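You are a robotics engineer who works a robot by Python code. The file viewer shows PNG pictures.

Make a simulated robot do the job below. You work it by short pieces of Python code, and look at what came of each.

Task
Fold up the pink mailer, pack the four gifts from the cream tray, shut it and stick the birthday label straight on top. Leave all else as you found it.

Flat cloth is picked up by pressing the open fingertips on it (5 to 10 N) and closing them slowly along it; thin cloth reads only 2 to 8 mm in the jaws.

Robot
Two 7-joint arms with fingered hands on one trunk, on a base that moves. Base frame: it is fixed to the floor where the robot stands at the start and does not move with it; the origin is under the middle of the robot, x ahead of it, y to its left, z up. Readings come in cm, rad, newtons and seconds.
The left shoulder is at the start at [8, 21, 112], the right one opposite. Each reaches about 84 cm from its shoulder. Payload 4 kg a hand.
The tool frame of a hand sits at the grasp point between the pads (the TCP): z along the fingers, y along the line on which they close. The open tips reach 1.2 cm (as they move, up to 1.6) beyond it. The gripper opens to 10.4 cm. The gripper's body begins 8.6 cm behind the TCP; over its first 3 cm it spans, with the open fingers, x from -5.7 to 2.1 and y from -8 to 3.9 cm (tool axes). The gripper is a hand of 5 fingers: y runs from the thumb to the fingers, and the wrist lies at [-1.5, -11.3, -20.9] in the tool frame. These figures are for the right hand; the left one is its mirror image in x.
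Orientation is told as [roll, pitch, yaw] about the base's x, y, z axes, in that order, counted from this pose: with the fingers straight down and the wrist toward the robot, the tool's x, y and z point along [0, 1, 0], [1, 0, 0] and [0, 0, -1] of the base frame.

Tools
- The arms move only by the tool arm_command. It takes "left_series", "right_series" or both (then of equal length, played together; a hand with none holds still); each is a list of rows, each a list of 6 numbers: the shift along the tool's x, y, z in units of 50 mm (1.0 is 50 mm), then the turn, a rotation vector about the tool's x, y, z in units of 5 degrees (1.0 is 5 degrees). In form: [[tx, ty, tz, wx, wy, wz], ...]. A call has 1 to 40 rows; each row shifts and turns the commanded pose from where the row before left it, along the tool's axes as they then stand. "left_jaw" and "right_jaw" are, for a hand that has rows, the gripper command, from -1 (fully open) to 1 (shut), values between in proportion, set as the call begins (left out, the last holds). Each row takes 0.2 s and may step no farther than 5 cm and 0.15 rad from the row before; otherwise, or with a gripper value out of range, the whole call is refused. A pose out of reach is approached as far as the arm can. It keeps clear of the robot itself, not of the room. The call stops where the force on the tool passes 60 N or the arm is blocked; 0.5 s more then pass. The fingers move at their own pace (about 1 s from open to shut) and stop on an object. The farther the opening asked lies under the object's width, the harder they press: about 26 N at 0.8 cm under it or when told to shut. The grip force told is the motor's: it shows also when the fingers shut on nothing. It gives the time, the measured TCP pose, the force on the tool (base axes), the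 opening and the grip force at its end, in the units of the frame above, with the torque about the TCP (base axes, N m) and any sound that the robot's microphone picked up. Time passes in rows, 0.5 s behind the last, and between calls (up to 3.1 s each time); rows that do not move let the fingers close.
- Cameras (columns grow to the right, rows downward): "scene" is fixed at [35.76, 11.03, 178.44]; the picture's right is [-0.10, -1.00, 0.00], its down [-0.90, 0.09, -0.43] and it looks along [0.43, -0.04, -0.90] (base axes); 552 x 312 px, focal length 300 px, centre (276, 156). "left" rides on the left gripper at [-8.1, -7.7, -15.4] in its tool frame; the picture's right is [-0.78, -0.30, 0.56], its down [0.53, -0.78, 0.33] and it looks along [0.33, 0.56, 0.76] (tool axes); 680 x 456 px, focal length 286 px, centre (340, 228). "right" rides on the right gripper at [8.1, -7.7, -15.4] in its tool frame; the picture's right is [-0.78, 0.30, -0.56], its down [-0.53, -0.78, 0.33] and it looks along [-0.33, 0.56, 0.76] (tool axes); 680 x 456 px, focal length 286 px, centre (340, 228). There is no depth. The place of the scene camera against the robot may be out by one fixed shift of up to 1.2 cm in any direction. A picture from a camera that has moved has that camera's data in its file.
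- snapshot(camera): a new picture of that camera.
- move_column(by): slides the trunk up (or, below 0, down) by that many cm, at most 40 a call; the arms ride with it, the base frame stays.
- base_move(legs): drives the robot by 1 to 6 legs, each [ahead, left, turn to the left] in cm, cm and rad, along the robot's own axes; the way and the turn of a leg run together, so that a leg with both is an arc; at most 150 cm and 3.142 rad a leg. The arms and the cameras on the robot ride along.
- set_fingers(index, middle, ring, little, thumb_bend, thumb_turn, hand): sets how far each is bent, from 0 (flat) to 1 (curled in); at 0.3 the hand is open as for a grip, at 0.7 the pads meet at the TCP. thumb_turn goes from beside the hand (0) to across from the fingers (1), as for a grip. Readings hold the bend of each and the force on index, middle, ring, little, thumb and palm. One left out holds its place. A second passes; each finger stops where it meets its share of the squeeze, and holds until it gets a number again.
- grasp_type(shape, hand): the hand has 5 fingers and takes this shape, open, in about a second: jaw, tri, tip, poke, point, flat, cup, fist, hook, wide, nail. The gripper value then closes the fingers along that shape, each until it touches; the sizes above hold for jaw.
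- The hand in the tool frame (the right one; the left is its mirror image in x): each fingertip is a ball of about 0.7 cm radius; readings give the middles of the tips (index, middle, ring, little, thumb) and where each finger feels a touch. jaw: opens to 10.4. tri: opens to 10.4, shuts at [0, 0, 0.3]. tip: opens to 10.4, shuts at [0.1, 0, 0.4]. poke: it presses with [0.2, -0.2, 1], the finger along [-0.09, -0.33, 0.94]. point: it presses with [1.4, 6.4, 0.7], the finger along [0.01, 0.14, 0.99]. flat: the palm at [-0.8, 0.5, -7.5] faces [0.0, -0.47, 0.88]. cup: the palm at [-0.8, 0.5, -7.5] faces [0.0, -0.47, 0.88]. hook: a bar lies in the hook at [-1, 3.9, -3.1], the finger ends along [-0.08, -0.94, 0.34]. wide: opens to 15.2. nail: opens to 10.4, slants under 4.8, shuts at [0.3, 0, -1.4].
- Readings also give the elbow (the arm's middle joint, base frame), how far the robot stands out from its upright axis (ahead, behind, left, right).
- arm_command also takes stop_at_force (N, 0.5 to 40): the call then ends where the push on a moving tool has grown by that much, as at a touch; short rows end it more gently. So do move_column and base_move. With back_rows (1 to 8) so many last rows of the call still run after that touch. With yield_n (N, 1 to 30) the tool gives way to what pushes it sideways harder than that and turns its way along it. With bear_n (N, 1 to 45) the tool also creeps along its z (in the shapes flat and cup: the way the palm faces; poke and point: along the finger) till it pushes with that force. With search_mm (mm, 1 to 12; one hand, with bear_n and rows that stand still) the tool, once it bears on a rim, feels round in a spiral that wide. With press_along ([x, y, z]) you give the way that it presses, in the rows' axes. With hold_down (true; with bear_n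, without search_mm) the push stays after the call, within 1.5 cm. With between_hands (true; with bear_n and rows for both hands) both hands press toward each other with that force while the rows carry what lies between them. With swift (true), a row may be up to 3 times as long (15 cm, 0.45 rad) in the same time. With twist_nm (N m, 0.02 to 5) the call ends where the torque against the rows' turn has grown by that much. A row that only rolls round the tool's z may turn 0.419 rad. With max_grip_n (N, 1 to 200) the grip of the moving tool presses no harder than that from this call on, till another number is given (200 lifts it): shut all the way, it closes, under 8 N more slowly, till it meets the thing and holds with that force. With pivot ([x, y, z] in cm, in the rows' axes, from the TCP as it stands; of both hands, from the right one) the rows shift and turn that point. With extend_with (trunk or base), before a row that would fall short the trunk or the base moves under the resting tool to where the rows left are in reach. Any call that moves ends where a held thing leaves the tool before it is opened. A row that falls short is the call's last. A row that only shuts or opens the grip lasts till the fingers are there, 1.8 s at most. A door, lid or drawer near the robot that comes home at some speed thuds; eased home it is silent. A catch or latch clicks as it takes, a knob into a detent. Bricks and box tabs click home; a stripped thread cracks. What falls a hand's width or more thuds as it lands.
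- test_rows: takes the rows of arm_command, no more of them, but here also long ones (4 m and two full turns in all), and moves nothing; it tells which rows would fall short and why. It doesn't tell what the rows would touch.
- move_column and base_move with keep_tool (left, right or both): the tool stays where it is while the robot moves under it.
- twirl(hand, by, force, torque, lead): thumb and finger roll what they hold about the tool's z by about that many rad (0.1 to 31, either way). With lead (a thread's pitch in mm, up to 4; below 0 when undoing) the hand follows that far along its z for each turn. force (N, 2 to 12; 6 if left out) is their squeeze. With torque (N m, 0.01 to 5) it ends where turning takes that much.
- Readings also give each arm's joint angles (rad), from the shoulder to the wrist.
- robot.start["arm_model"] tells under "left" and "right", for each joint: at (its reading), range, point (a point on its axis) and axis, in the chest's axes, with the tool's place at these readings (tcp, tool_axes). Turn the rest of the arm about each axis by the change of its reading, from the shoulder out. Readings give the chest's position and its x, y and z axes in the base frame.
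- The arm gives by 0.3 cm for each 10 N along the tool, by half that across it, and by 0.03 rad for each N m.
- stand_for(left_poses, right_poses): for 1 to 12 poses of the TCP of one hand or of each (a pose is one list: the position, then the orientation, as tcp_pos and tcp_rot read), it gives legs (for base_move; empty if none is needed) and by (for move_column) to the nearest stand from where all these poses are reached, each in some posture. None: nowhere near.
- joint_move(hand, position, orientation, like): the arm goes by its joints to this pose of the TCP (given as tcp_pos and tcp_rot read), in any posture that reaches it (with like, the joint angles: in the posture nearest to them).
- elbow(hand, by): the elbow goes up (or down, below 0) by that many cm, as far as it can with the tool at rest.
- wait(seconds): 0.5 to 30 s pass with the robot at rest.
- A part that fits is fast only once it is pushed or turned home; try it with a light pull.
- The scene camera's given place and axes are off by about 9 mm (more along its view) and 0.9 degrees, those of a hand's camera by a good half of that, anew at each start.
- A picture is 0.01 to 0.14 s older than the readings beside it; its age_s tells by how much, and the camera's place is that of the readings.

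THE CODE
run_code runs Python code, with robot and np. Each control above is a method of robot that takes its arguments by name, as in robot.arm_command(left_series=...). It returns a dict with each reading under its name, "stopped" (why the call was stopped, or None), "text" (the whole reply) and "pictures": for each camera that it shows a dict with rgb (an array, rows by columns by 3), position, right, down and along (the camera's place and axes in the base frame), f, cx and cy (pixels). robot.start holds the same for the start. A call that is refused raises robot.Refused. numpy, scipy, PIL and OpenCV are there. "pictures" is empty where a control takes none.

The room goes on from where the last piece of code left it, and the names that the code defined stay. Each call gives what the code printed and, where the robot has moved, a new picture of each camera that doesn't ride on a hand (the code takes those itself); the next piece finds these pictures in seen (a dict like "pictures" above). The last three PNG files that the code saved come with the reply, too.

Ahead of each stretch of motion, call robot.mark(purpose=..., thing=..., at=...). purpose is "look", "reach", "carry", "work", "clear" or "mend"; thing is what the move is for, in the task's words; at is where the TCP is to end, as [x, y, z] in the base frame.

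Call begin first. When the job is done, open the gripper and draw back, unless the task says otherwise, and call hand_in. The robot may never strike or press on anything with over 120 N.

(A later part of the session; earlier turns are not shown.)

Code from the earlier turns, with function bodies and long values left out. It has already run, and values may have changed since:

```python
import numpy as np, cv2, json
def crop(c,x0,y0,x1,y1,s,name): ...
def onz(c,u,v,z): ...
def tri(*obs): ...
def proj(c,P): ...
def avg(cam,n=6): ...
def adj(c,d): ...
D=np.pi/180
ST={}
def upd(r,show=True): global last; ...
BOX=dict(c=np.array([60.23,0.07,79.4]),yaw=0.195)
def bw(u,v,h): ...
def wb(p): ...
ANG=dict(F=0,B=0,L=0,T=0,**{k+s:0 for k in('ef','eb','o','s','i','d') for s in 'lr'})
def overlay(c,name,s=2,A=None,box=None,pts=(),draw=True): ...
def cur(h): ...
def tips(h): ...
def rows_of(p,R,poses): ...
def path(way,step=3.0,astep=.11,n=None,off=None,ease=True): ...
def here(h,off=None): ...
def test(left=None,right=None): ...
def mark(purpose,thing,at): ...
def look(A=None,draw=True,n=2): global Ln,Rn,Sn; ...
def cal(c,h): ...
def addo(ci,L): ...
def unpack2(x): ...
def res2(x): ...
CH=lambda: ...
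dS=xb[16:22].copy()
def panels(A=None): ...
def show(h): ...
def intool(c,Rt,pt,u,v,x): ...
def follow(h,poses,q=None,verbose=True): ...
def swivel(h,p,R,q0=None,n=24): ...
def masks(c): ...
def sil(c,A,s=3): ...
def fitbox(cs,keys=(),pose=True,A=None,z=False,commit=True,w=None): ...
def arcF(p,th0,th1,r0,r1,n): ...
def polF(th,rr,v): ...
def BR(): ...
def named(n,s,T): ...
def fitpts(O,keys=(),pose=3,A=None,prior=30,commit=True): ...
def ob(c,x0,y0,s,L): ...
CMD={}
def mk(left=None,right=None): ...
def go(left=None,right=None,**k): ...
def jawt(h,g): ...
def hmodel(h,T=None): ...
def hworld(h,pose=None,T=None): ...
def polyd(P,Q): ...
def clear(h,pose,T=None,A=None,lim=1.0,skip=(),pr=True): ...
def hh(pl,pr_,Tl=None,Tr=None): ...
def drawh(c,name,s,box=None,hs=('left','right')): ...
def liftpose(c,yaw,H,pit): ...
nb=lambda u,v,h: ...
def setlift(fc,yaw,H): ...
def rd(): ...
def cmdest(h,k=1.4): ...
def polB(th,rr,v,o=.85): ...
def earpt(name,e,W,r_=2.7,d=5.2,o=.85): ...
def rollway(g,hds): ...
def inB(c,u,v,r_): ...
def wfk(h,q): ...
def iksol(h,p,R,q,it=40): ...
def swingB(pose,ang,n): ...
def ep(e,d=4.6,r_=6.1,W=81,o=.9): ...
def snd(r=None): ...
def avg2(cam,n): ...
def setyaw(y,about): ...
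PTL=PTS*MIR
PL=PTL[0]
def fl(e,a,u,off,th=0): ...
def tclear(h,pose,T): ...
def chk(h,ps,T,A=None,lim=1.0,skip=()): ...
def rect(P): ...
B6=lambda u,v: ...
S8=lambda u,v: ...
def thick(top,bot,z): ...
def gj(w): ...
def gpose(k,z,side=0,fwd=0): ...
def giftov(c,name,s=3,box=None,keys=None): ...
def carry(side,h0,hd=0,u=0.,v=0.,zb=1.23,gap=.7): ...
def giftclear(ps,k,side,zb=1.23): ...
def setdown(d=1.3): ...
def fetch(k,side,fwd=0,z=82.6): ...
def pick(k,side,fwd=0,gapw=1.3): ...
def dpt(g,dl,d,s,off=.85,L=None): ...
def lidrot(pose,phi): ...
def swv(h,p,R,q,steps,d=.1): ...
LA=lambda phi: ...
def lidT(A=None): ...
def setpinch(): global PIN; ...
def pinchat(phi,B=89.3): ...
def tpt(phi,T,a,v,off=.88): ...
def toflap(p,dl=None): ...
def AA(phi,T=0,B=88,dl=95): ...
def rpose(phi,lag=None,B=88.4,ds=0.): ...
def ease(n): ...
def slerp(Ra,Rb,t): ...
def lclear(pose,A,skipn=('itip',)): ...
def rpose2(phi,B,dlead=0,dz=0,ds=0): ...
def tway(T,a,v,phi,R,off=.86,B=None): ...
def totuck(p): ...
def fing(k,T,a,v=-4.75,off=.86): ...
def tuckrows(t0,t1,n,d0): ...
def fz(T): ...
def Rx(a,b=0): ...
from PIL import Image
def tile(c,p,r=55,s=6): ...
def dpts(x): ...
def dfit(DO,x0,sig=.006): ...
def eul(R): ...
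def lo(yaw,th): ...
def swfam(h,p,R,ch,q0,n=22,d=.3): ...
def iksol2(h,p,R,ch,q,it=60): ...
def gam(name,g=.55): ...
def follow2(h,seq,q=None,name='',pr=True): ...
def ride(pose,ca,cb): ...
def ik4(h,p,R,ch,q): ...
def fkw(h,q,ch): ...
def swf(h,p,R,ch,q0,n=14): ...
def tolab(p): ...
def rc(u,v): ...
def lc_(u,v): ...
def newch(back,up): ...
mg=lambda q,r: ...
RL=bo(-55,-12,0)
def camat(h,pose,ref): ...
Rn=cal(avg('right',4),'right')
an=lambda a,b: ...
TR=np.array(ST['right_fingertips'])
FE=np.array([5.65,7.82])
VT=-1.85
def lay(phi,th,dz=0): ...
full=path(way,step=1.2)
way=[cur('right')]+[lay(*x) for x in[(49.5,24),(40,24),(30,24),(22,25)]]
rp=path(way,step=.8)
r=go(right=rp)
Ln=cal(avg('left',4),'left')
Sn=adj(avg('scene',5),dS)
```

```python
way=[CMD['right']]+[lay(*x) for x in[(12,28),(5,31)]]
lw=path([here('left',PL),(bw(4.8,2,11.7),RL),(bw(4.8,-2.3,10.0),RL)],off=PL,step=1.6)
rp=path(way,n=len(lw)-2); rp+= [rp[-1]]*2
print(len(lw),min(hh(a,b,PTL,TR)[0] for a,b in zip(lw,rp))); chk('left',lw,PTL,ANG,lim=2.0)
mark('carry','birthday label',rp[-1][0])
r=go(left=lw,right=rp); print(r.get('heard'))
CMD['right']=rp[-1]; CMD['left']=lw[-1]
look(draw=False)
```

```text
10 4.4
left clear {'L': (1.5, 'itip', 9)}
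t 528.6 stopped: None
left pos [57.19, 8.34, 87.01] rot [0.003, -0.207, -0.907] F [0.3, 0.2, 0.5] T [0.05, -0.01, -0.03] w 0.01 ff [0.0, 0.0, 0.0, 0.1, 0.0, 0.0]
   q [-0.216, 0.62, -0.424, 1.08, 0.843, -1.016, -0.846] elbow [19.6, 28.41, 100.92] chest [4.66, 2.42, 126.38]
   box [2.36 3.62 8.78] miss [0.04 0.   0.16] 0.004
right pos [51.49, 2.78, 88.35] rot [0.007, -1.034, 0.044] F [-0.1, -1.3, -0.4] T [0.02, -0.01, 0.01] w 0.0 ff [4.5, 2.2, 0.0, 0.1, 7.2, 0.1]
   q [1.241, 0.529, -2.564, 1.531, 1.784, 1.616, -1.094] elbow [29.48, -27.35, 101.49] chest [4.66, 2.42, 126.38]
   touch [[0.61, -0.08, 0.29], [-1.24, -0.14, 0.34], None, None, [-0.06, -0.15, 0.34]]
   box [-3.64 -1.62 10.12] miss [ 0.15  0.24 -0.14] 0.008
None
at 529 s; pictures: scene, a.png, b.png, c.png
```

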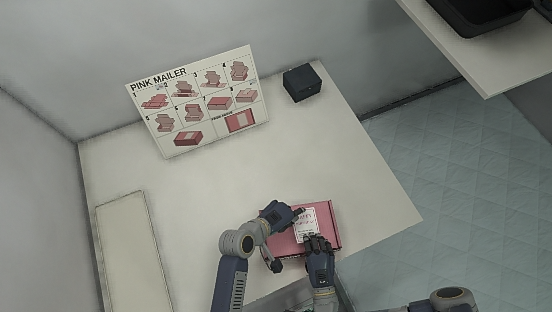

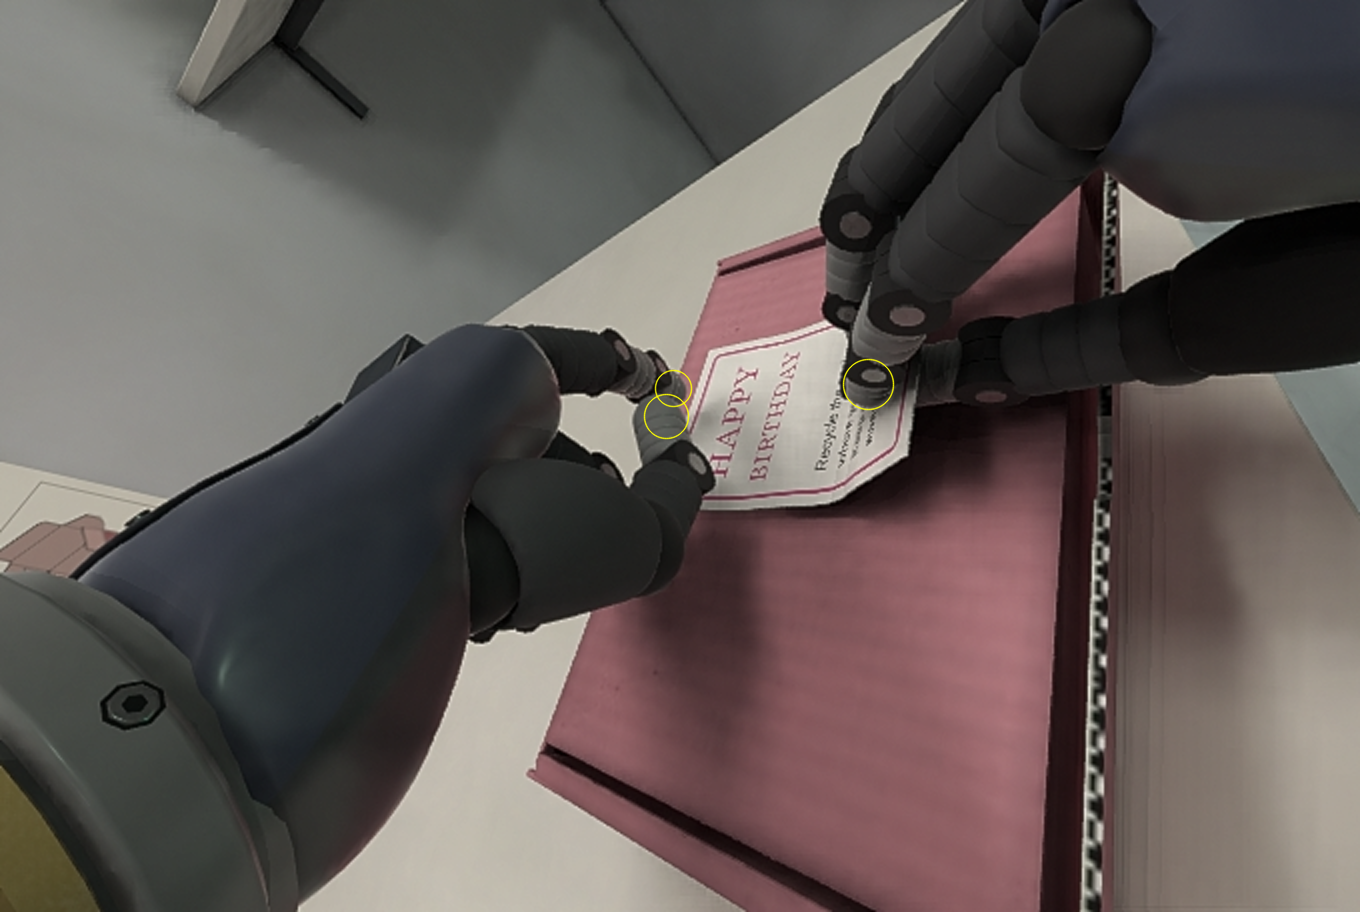

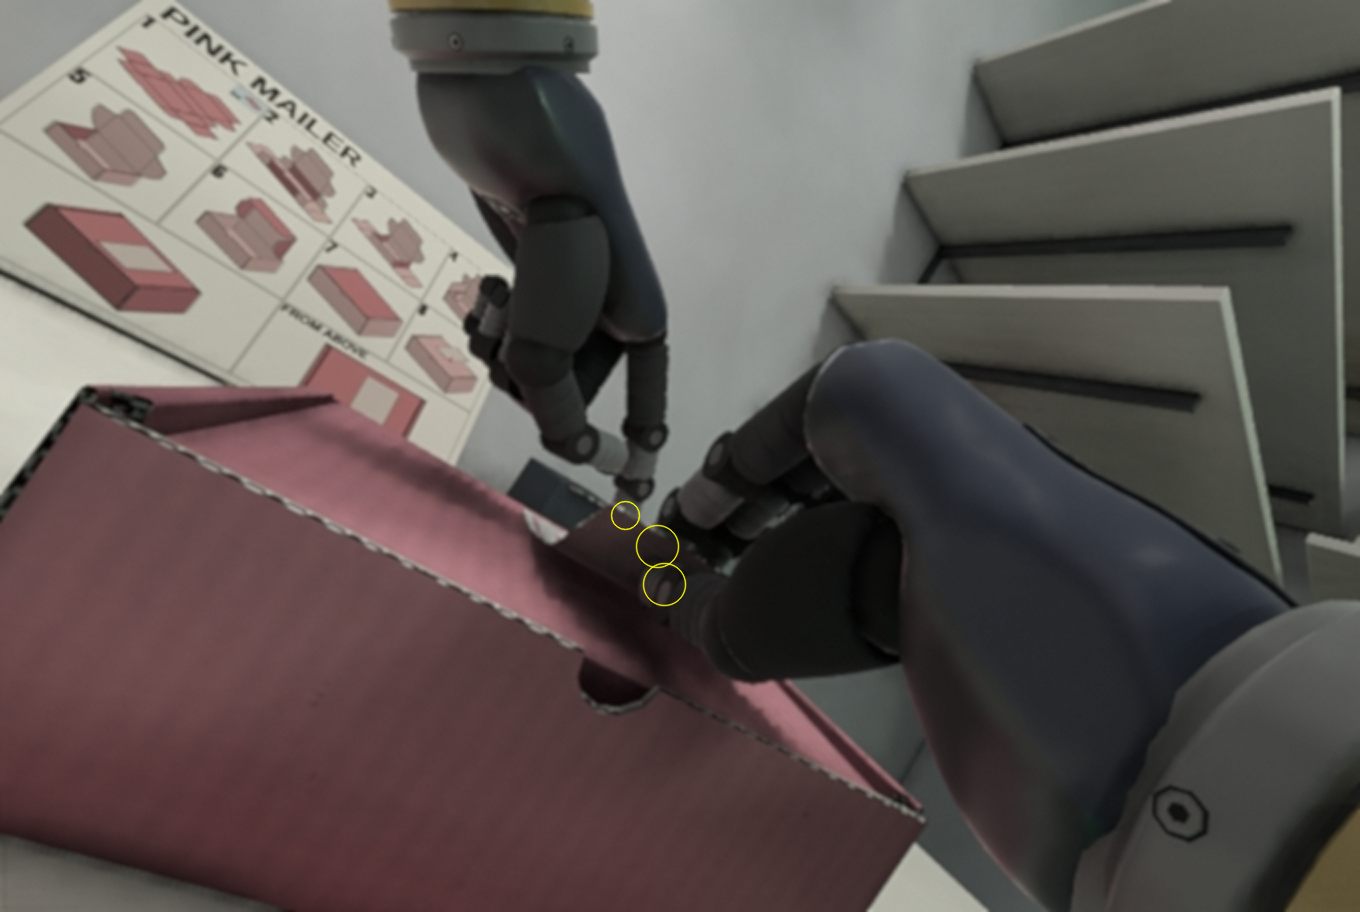

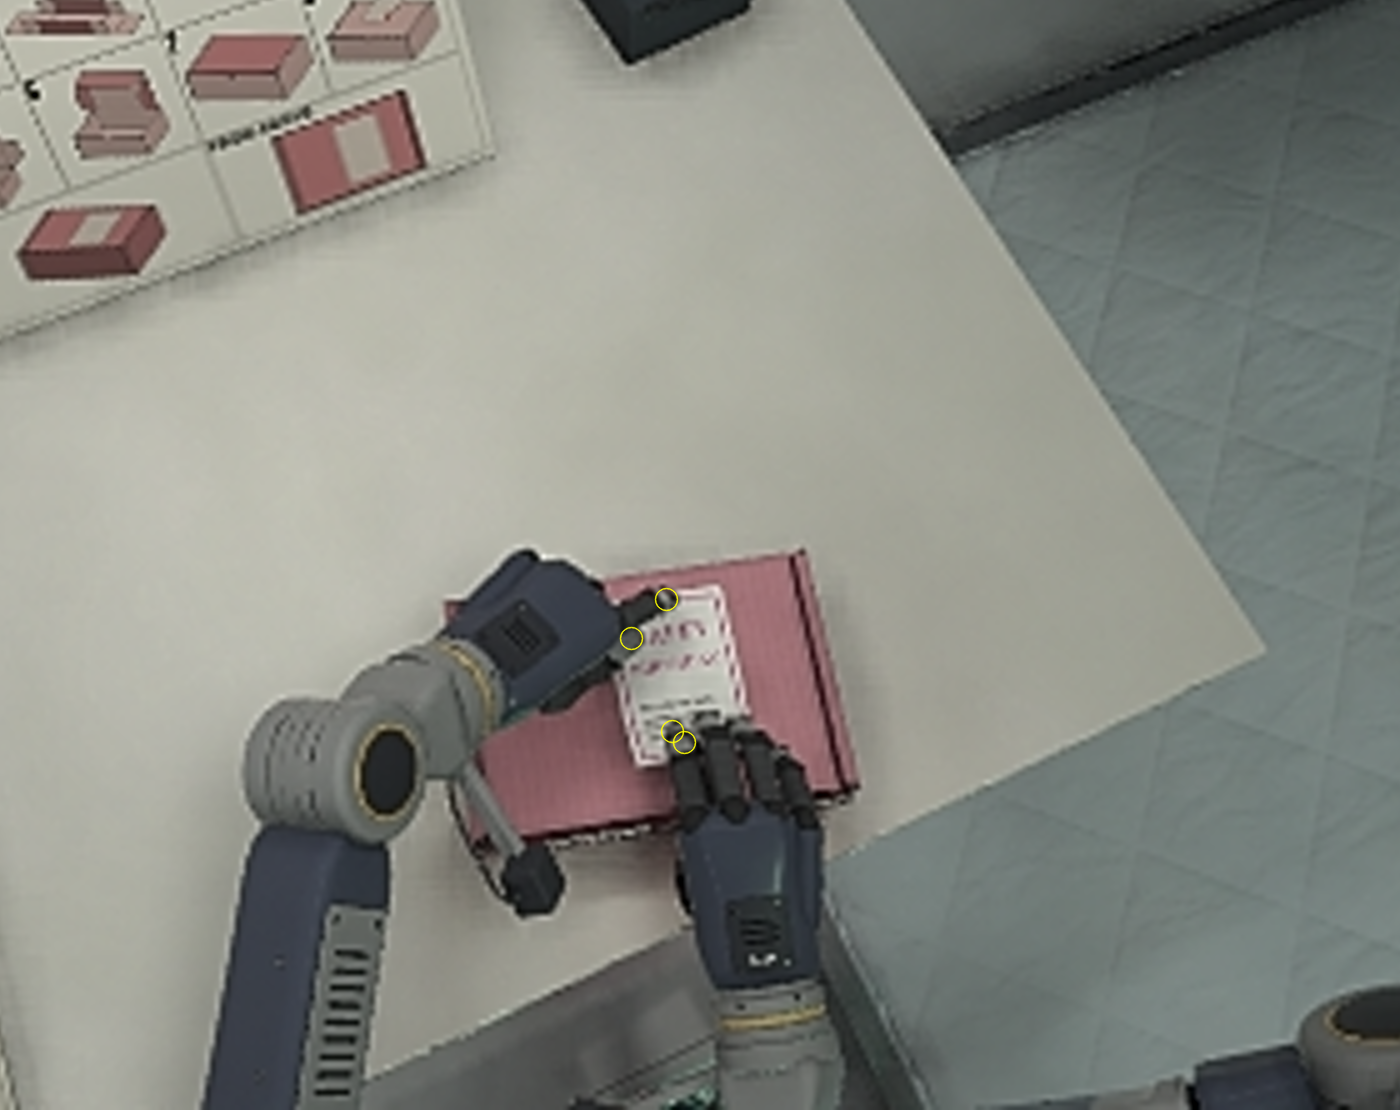

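```python
import cv2
from PIL import ImageDraw
hl=lambda u:7.96-(6.95-u)*0.0203
def lidview(c,name,s=45,grid=True,dh=0):
    U=np.arange(9,-9.5,-1/s);V=np.arange(13,-13,-1/s);VV,UU=np.meshgrid(V,U)
    P=BOX['c']+np.stack([UU,VV,hl(UU)+dh],-1)@BR().T;x=proj(c,P)-.5
    im=cv2.remap(np.asarray(c['rgb'],np.uint8),x[...,0].astype('f4'),x[...,1].astype('f4'),cv2.INTER_CUBIC);I=Image.fromarray(im);d=ImageDraw.Draw(I)
    if grid:
        f=lambda u,v:((13-v)*s,(9-u)*s)
        d.line([f(5.65,1.73),f(5.65,-5.89),f(-5.75,-5.89),f(-5.75,1.73),f(5.65,1.73)],fill=(0,255,255))
        d.line([f(7.25,10.55),f(7.25,-10.8),f(-7.35,-10.8),f(-7.35,10.55),f(7.25,10.55)],fill=(255,255,0))
    I.save(name); return im
Ln=cal(avg('left',4),'left');Sn=adj(avg('scene',5),dS)
_=lidview(Ln,'a.png');_=lidview(Sn,'c.png')
```

```text
at 529 s; pictures: a.png, c.png
```

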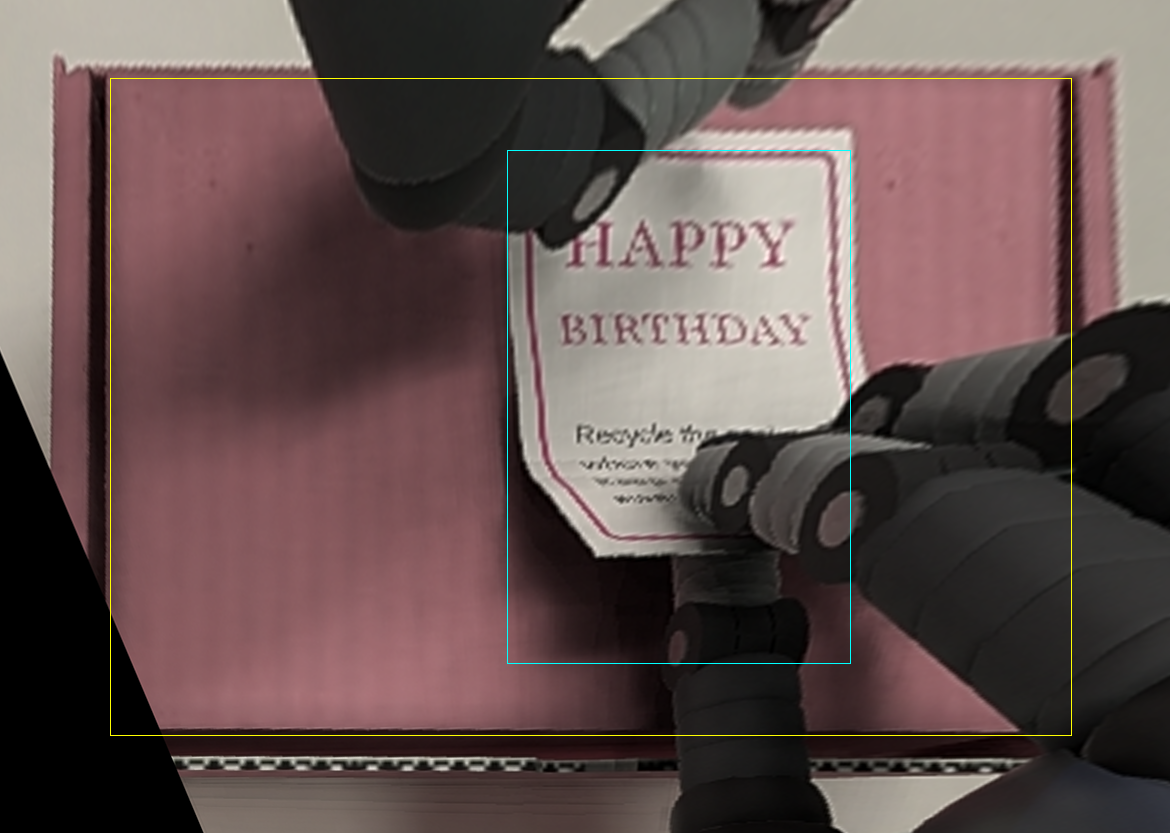

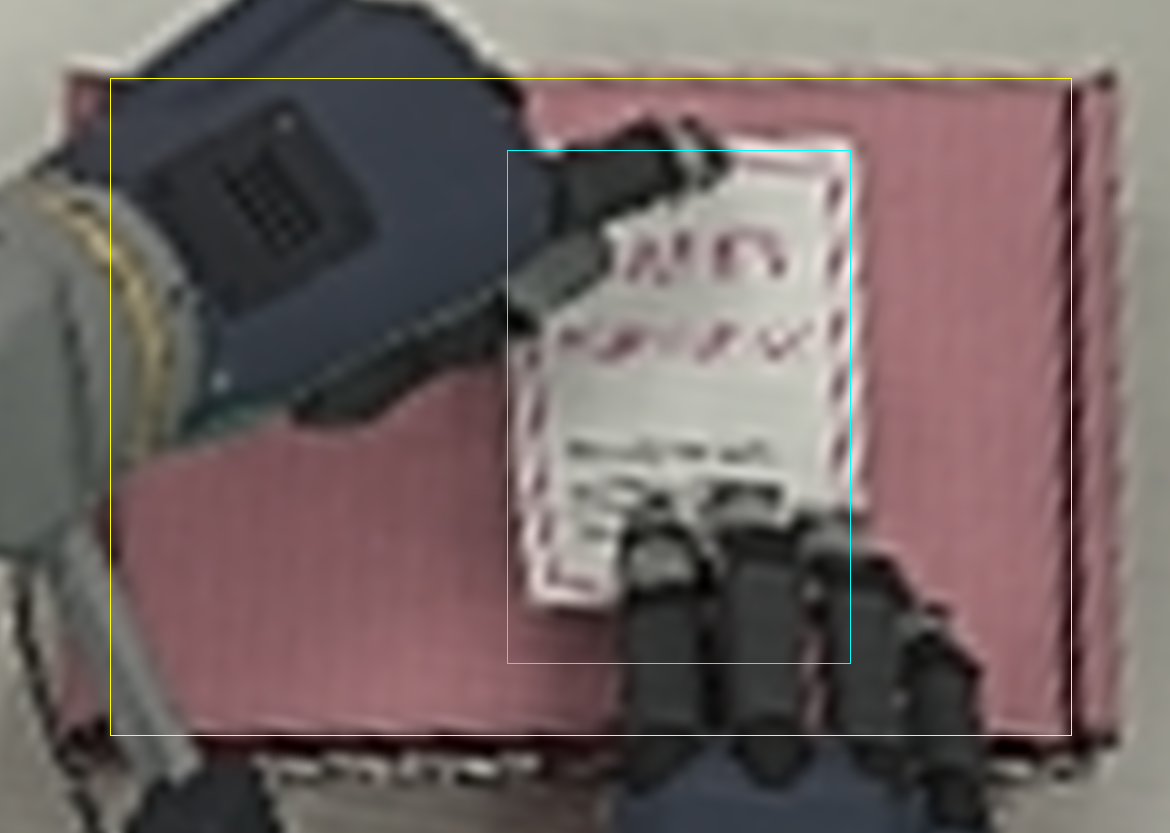

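```python
pt,_R=here('left',PL); pt=bw(4.8,-2.2,wb(pt)[2])
hs=[9.6,9.15,8.9,8.7,8.5,8.35,8.2,8.05,7.9]
lw=[(bw(4.8,-2.2,h)-RL@PL,RL) for h in hs]
mark('work','birthday label',lw[4][0])
CMD.pop('right',None)
r=go(left=lw,stop_at_force=2.5); print('tip',wb(here('left',PL)[0]).round(2),r.get('heard'))
DN=(RL.T@np.array([0,0,-1.])).round(4).tolist()
r=upd(robot.arm_command(left_series=[[0.]*6]*4,bear_n=5,press_along=DN,hold_down=True)); show('left'); show('right'); print('tip',wb(here('left',PL)[0]).round(2),r.get('heard'))
look(draw=False)
```

```text
t 530.8 stopped: stopped in row 9 (left hand): the force on the tool changed by as much as was asked; the commanded pose now lies on the row's line, as far along as the tool got
left pos [57.11, 8.49, 85.23] rot [0.003, -0.209, -0.907] F [0.3, -0.4, 0.1] T [-0.04, -0.03, 0.03] w 0.01 ff [0.6, 0.1, 0.0, 0.0, 0.0, 0.0]
   q [-0.222, 0.607, -0.419, 1.037, 0.862, -0.976, -0.89] elbow [19.53, 28.19, 100.64] chest [4.66, 2.45, 126.38]
   touch [[-1.38, 6.24, 0.65], None, None, None, None]
   box [2.29 3.77 7.  ] miss [-0.03  0.06  0.48] 0.004
tip [ 4.76 -2.15  8.38] None
t 532.0 stopped: None
left pos [57.23, 8.43, 85.13] rot [0.003, -0.22, -0.904] F [-1.5, 0.3, 4.7] T [-0.23, -0.12, -0.02] w 9.61 ff [4.1, 0.0, 0.0, 0.0, 0.0, 0.1]
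   q [-0.223, 0.606, -0.415, 1.028, 0.873, -0.965, -0.906] elbow [19.37, 27.86, 100.31] chest [4.51, 2.53, 126.3]
   touch [[-1.35, 6.24, 0.44], None, None, None, None]
right pos [51.22, 2.76, 88.31] rot [0.006, -1.035, 0.045] F [0.4, 0.4, 0.1] T [-0.03, -0.01, 0.01] w 0.0 ff [4.3, 3.1, 0.1, 0.1, 7.4, 0.0]
   q [1.241, 0.529, -2.562, 1.531, 1.784, 1.614, -1.094] elbow [29.25, -27.6, 101.38] chest [4.51, 2.53, 126.3]
   touch [[0.55, -0.05, 0.33], [-1.21, -0.13, 0.35], None, None, [-0.05, -0.19, 0.22]]
tip [ 4.88 -2.2   8.35] None
at 532 s; pictures: scene, a.png, b.png, c.png
```

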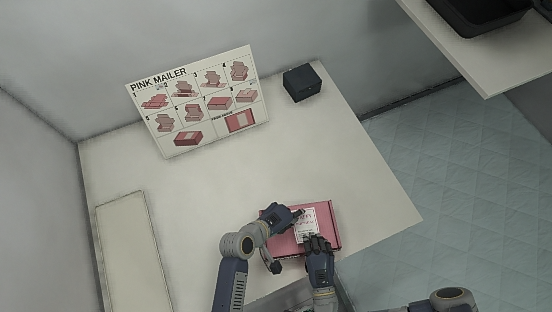

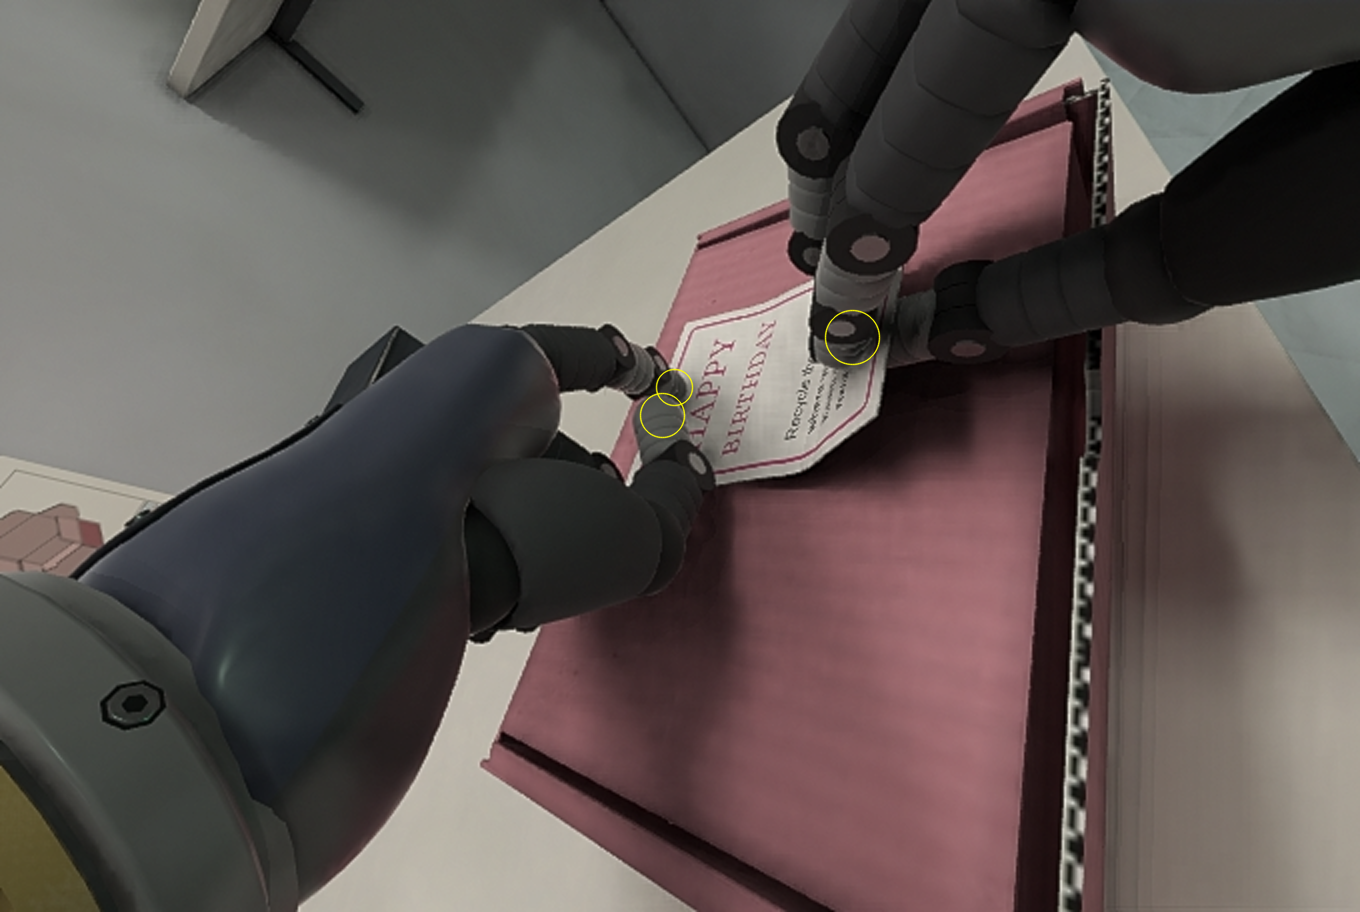

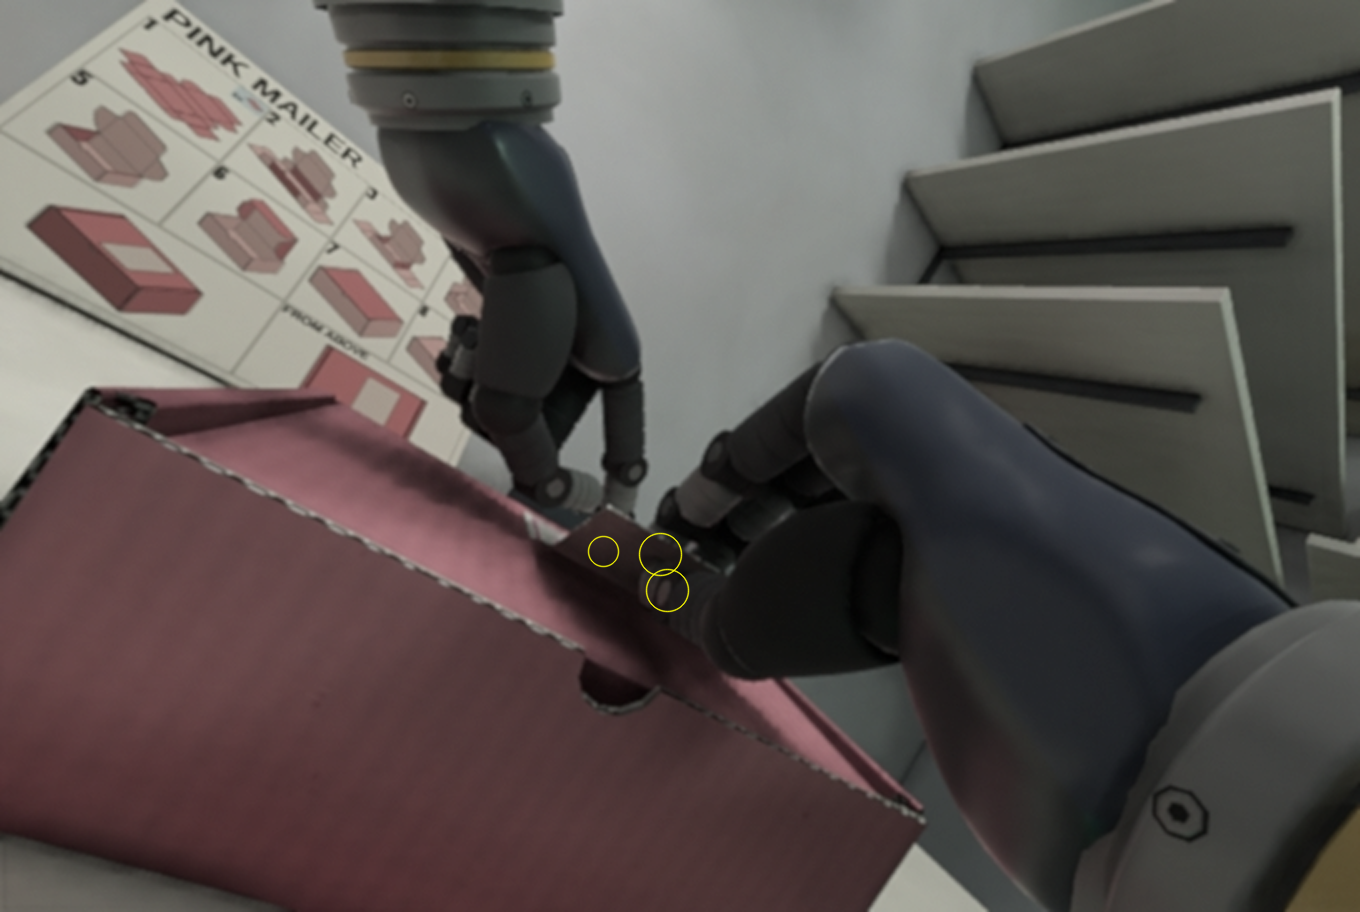

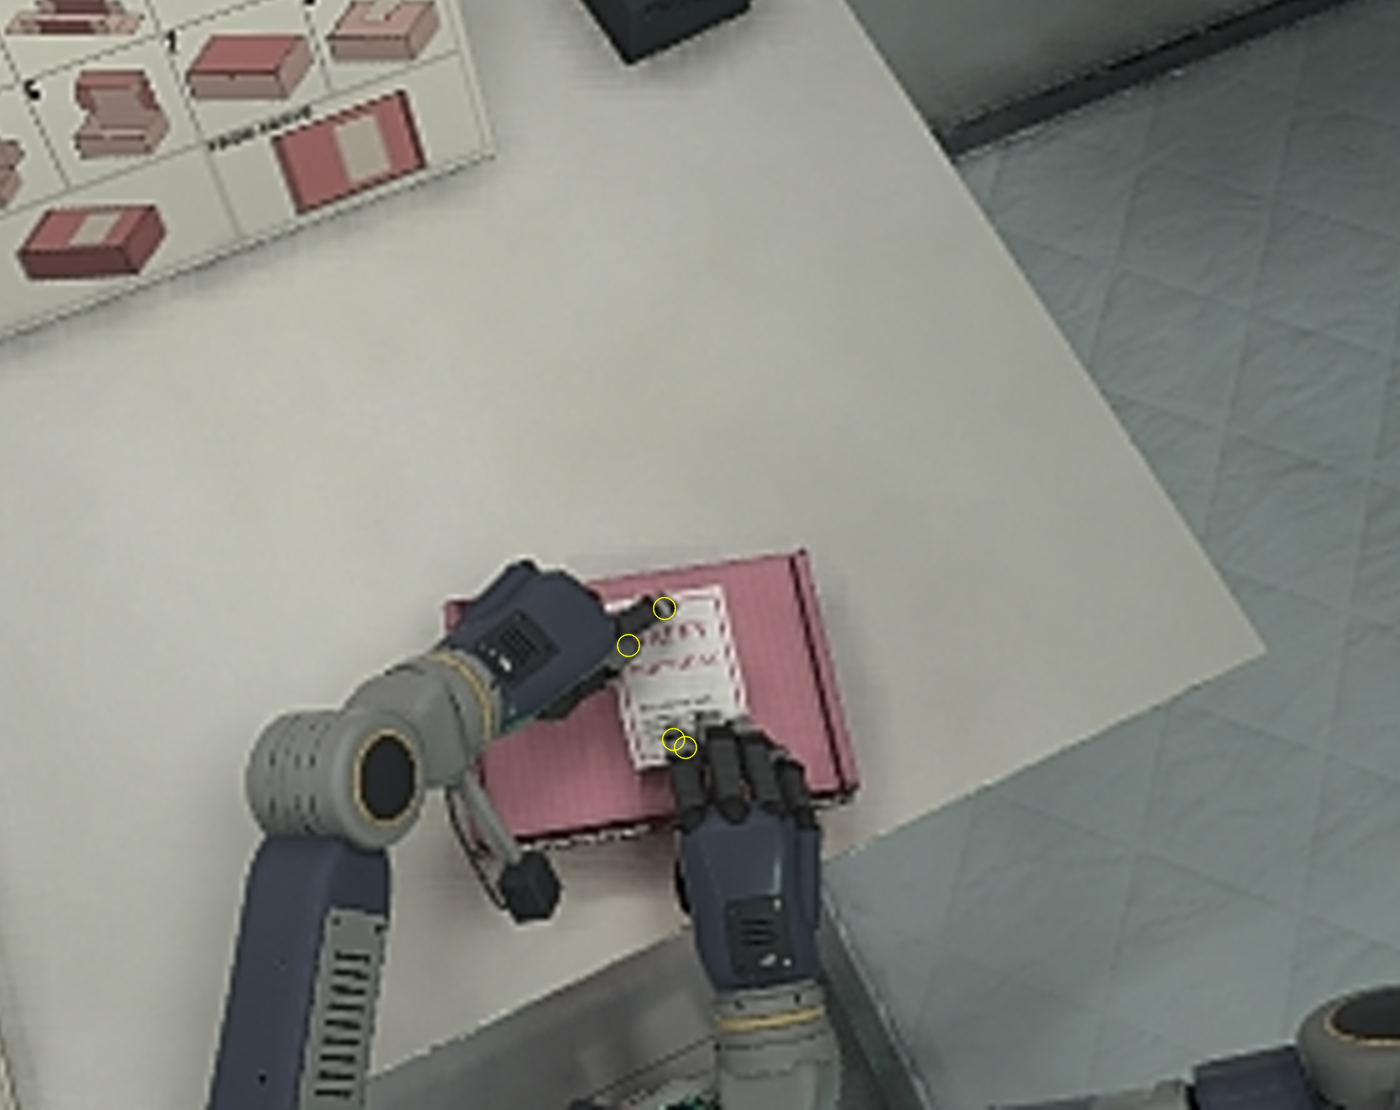

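```python
p,R=cur('right'); b=wb(p); print(b.round(2))
R31=lo(BOX['yaw'],31)
rp=[(bw(b[0],b[1],b[2]+.2),R31),(bw(b[0],b[1],b[2]+.45),R31),(bw(b[0]-.1,b[1],b[2]+.55),R31)]
rp+=path([rp[-1],(bw(-6.0,b[1],10.85),lo(BOX['yaw'],33)),(bw(-7.7,b[1]-.3,11.4),lo(BOX['yaw'],37))],step=.9)
print(len(rp)); chk('right',rp[2:],jawt('right',.7),ANG,lim=1.5); test(right=rp)
mark('clear','birthday label',rp[-1][0])
r=go(right=rp,right_jaw=.7); show('left'); print(r.get('heard'),r.get('left_still pressing with'))
CMD['right']=rp[-1]
look(draw=False)
```

```text
[-3.91 -1.62 10.08]
10
right clear {'F': (0.7, 'thumb', 0), 'L': (0.6, 'thumb', 0), 'T': (0.6, 'thumb', 0)}
right hand would fall short: row 8 (row 8: joint 3, 6 at its end (1 is at the shoulder); short by 0.7 cm and 0.017 rad; another posture of the arm reaches the last pose; with extend_with the robot looks for a place from which the rows are in reach)
right fingertips at the last pose, as now bent (base frame): [[48.0, 2.8, 89.6], [48.2, 1.1, 89.6], [47.9, -0.5, 89.9], [46.9, -2.0, 90.4], [47.4, 2.1, 88.8]]
t 534.1 stopped: None
right pos [49.14, 2.73, 89.16] rot [0.0, -0.983, 0.053] F [0.1, -0.4, -0.3] T [0.01, -0.02, 0.02] w 1.4 ff [0.0, 0.0, 0.1, 0.0, 0.5, 0.1]
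   q [0.712, 0.75, -2.56, 1.632, 2.241, 2.009, -0.986] elbow [39.54, -22.31, 105.7] chest [4.53, 2.52, 126.36]
   touch [None, None, None, None, [-0.14, -0.95, 0.15]]
   box [-5.99 -1.54 10.93] miss [ 1.69  0.48 -0.47] 0.058
left pos [57.23, 8.38, 85.11] rot [0.002, -0.224, -0.901] F [-1.8, -1.5, 4.6] T [-0.25, -0.15, -0.14] w 0.0 ff [5.2, 0.0, 0.1, 0.0, 0.0, 0.0]
   q [-0.223, 0.602, -0.415, 1.028, 0.873, -0.96, -0.904] elbow [19.26, 28.11, 100.31] chest [4.53, 2.52, 126.36]
   touch [[-1.36, 6.18, 0.31], None, None, None, None]
None 5
at 534 s; pictures: scene, a.png, b.png, c.png
```

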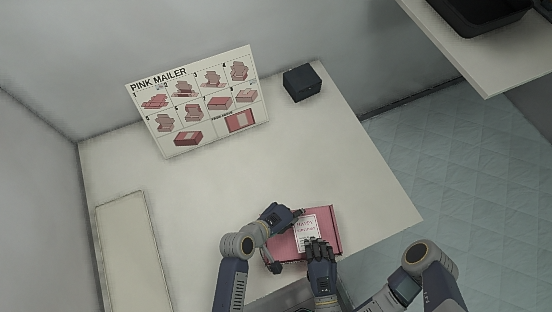

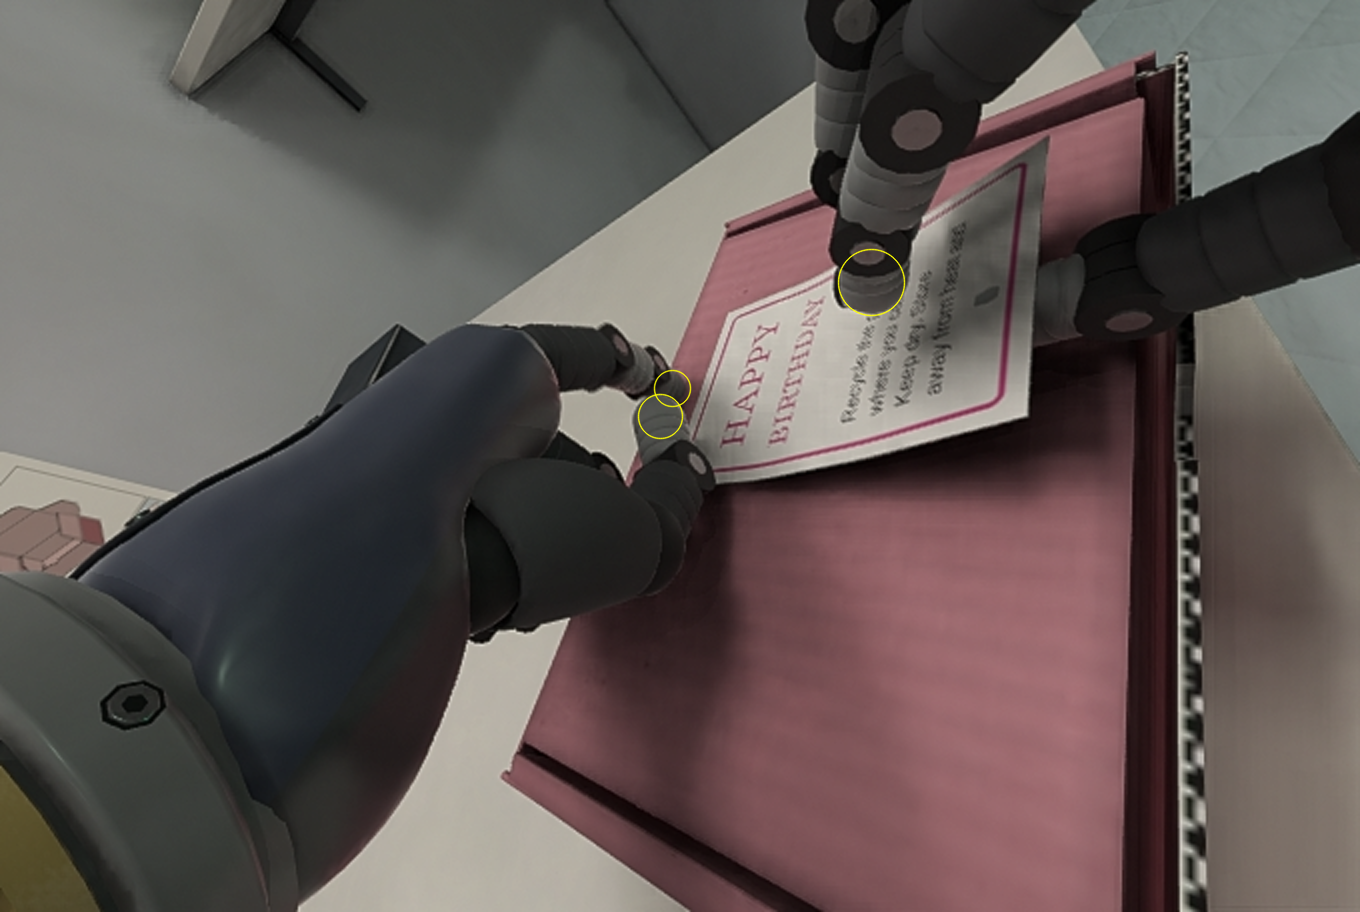

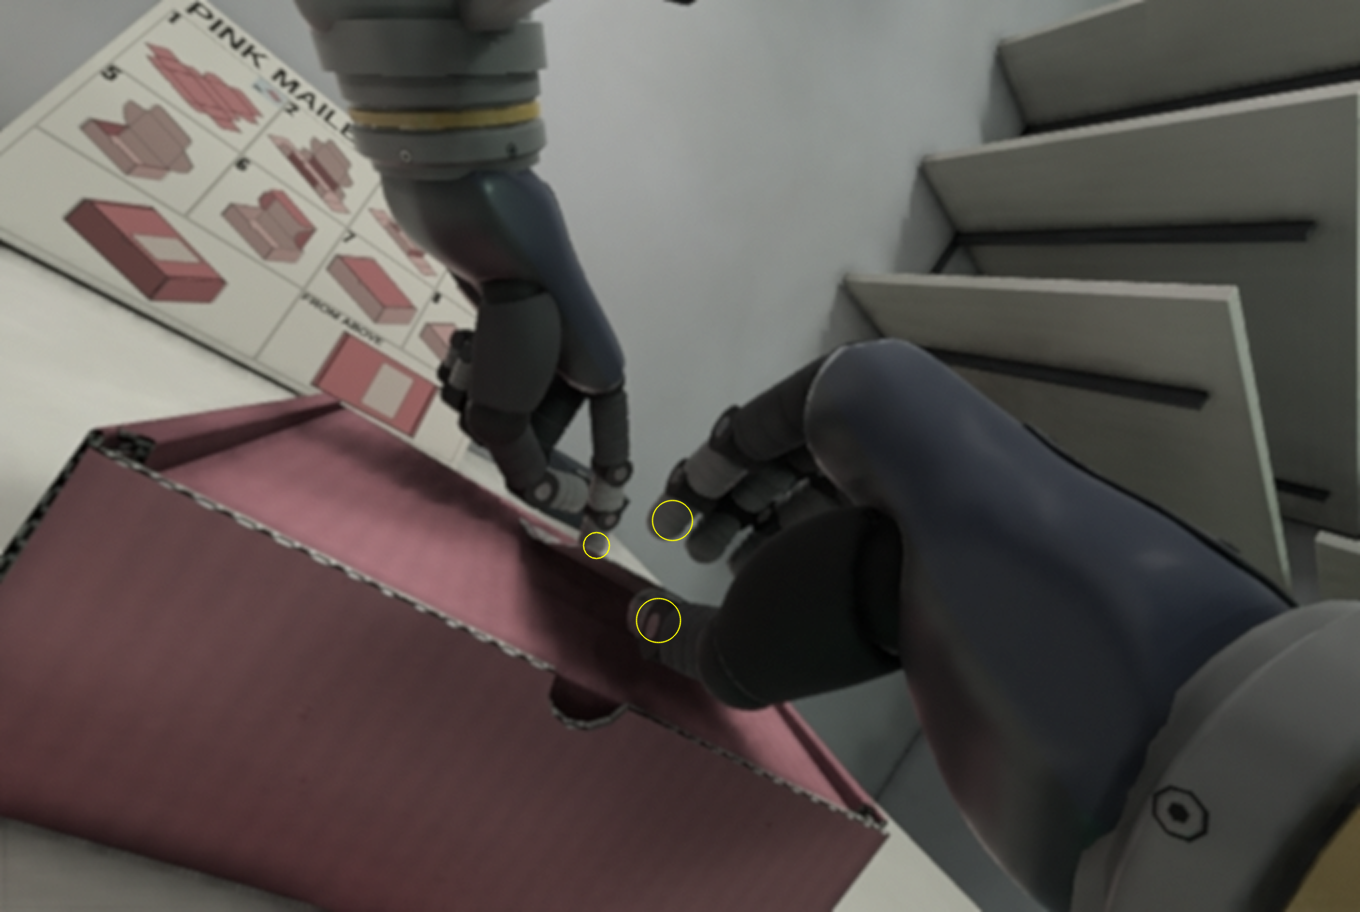

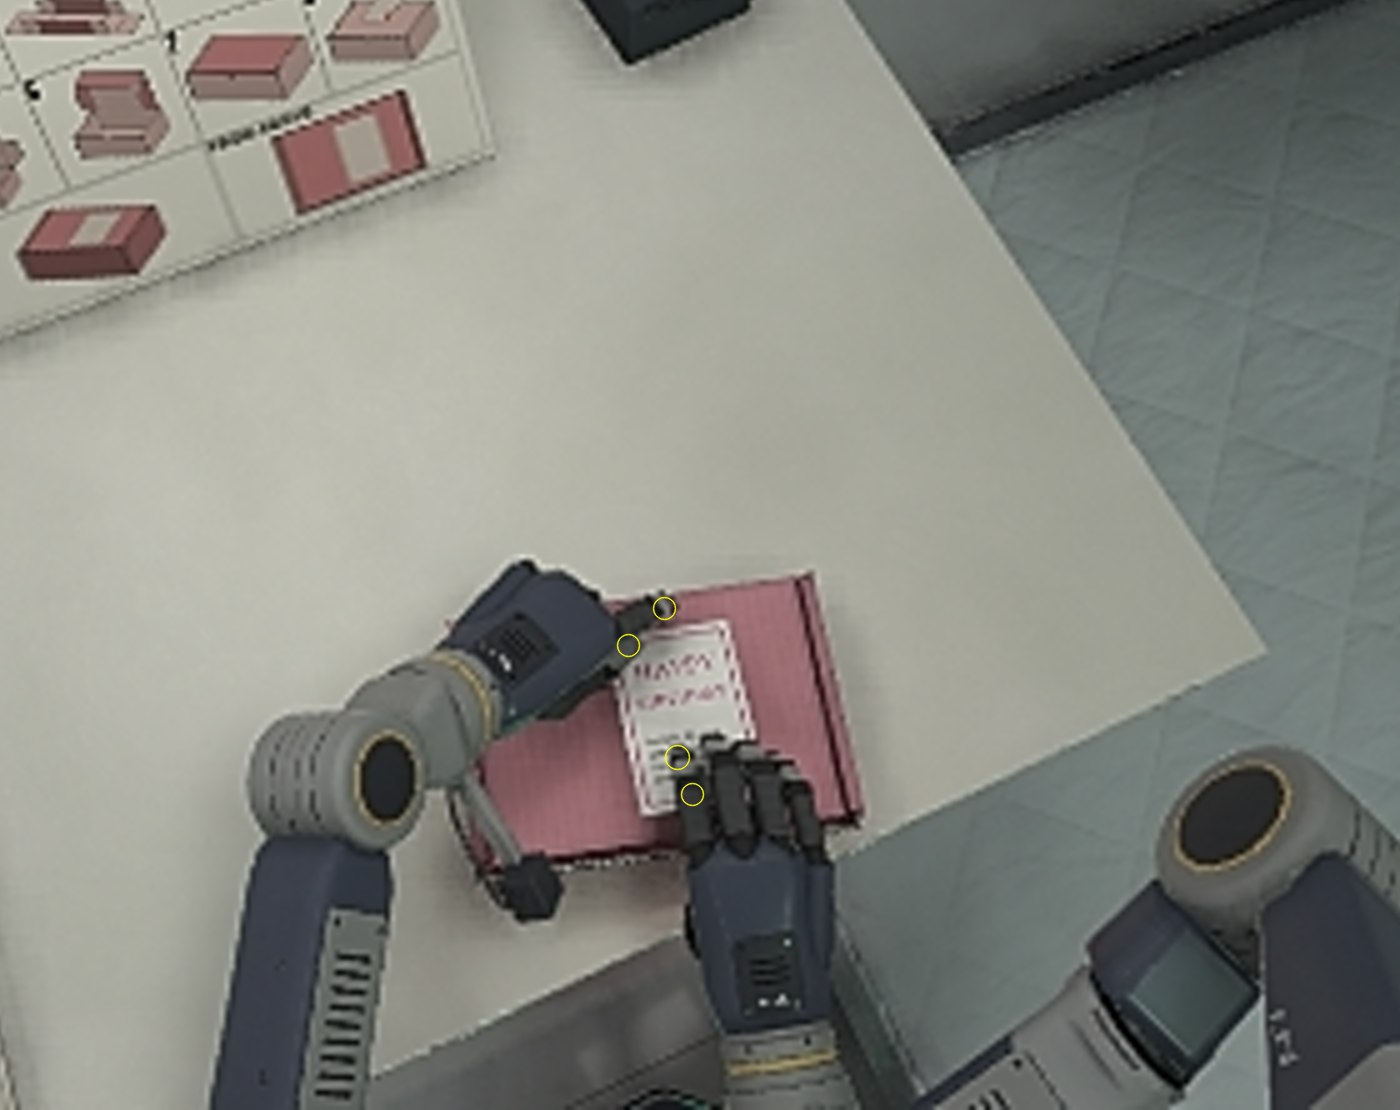

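```python
CMD.clear()
Ln=cal(avg('left',4),'left');Rn=cal(avg('right',4),'right');Sn=adj(avg('scene',5),dS)
crop(Sn,255,195,350,275,13,'c.png'); crop(gam(Ln,.7) if False else Ln,330,15,620,260,5,'a.png')
g=(255*(np.asarray(Rn['rgb'])/255.)**.55).astype(np.uint8); crop(g,240,225,420,370,7,'b.png')
print(ST['right_fingertips'],ST['left_fingertips'][0],ST['right_bend'])
print('thumb',wb(tips('right')[4]).round(2),'left tip',wb(tips('left')[0]).round(2))
```

```text
[[0.64, 1.51, 0.35], [-1.1, 1.5, 0.41], [-2.71, 1.51, 0.02], [-4.16, 1.82, -1.22], [-0.1, -1.78, 0.38]] [-1.41, 6.31, 0.04] [0.64, 0.64, 0.65, 0.64, 0.64, 1.0]
thumb [-6.66 -1.63  9.24] left tip [ 4.8  -2.19  8.24]
at 534 s; pictures: c.png, a.png, b.png
```

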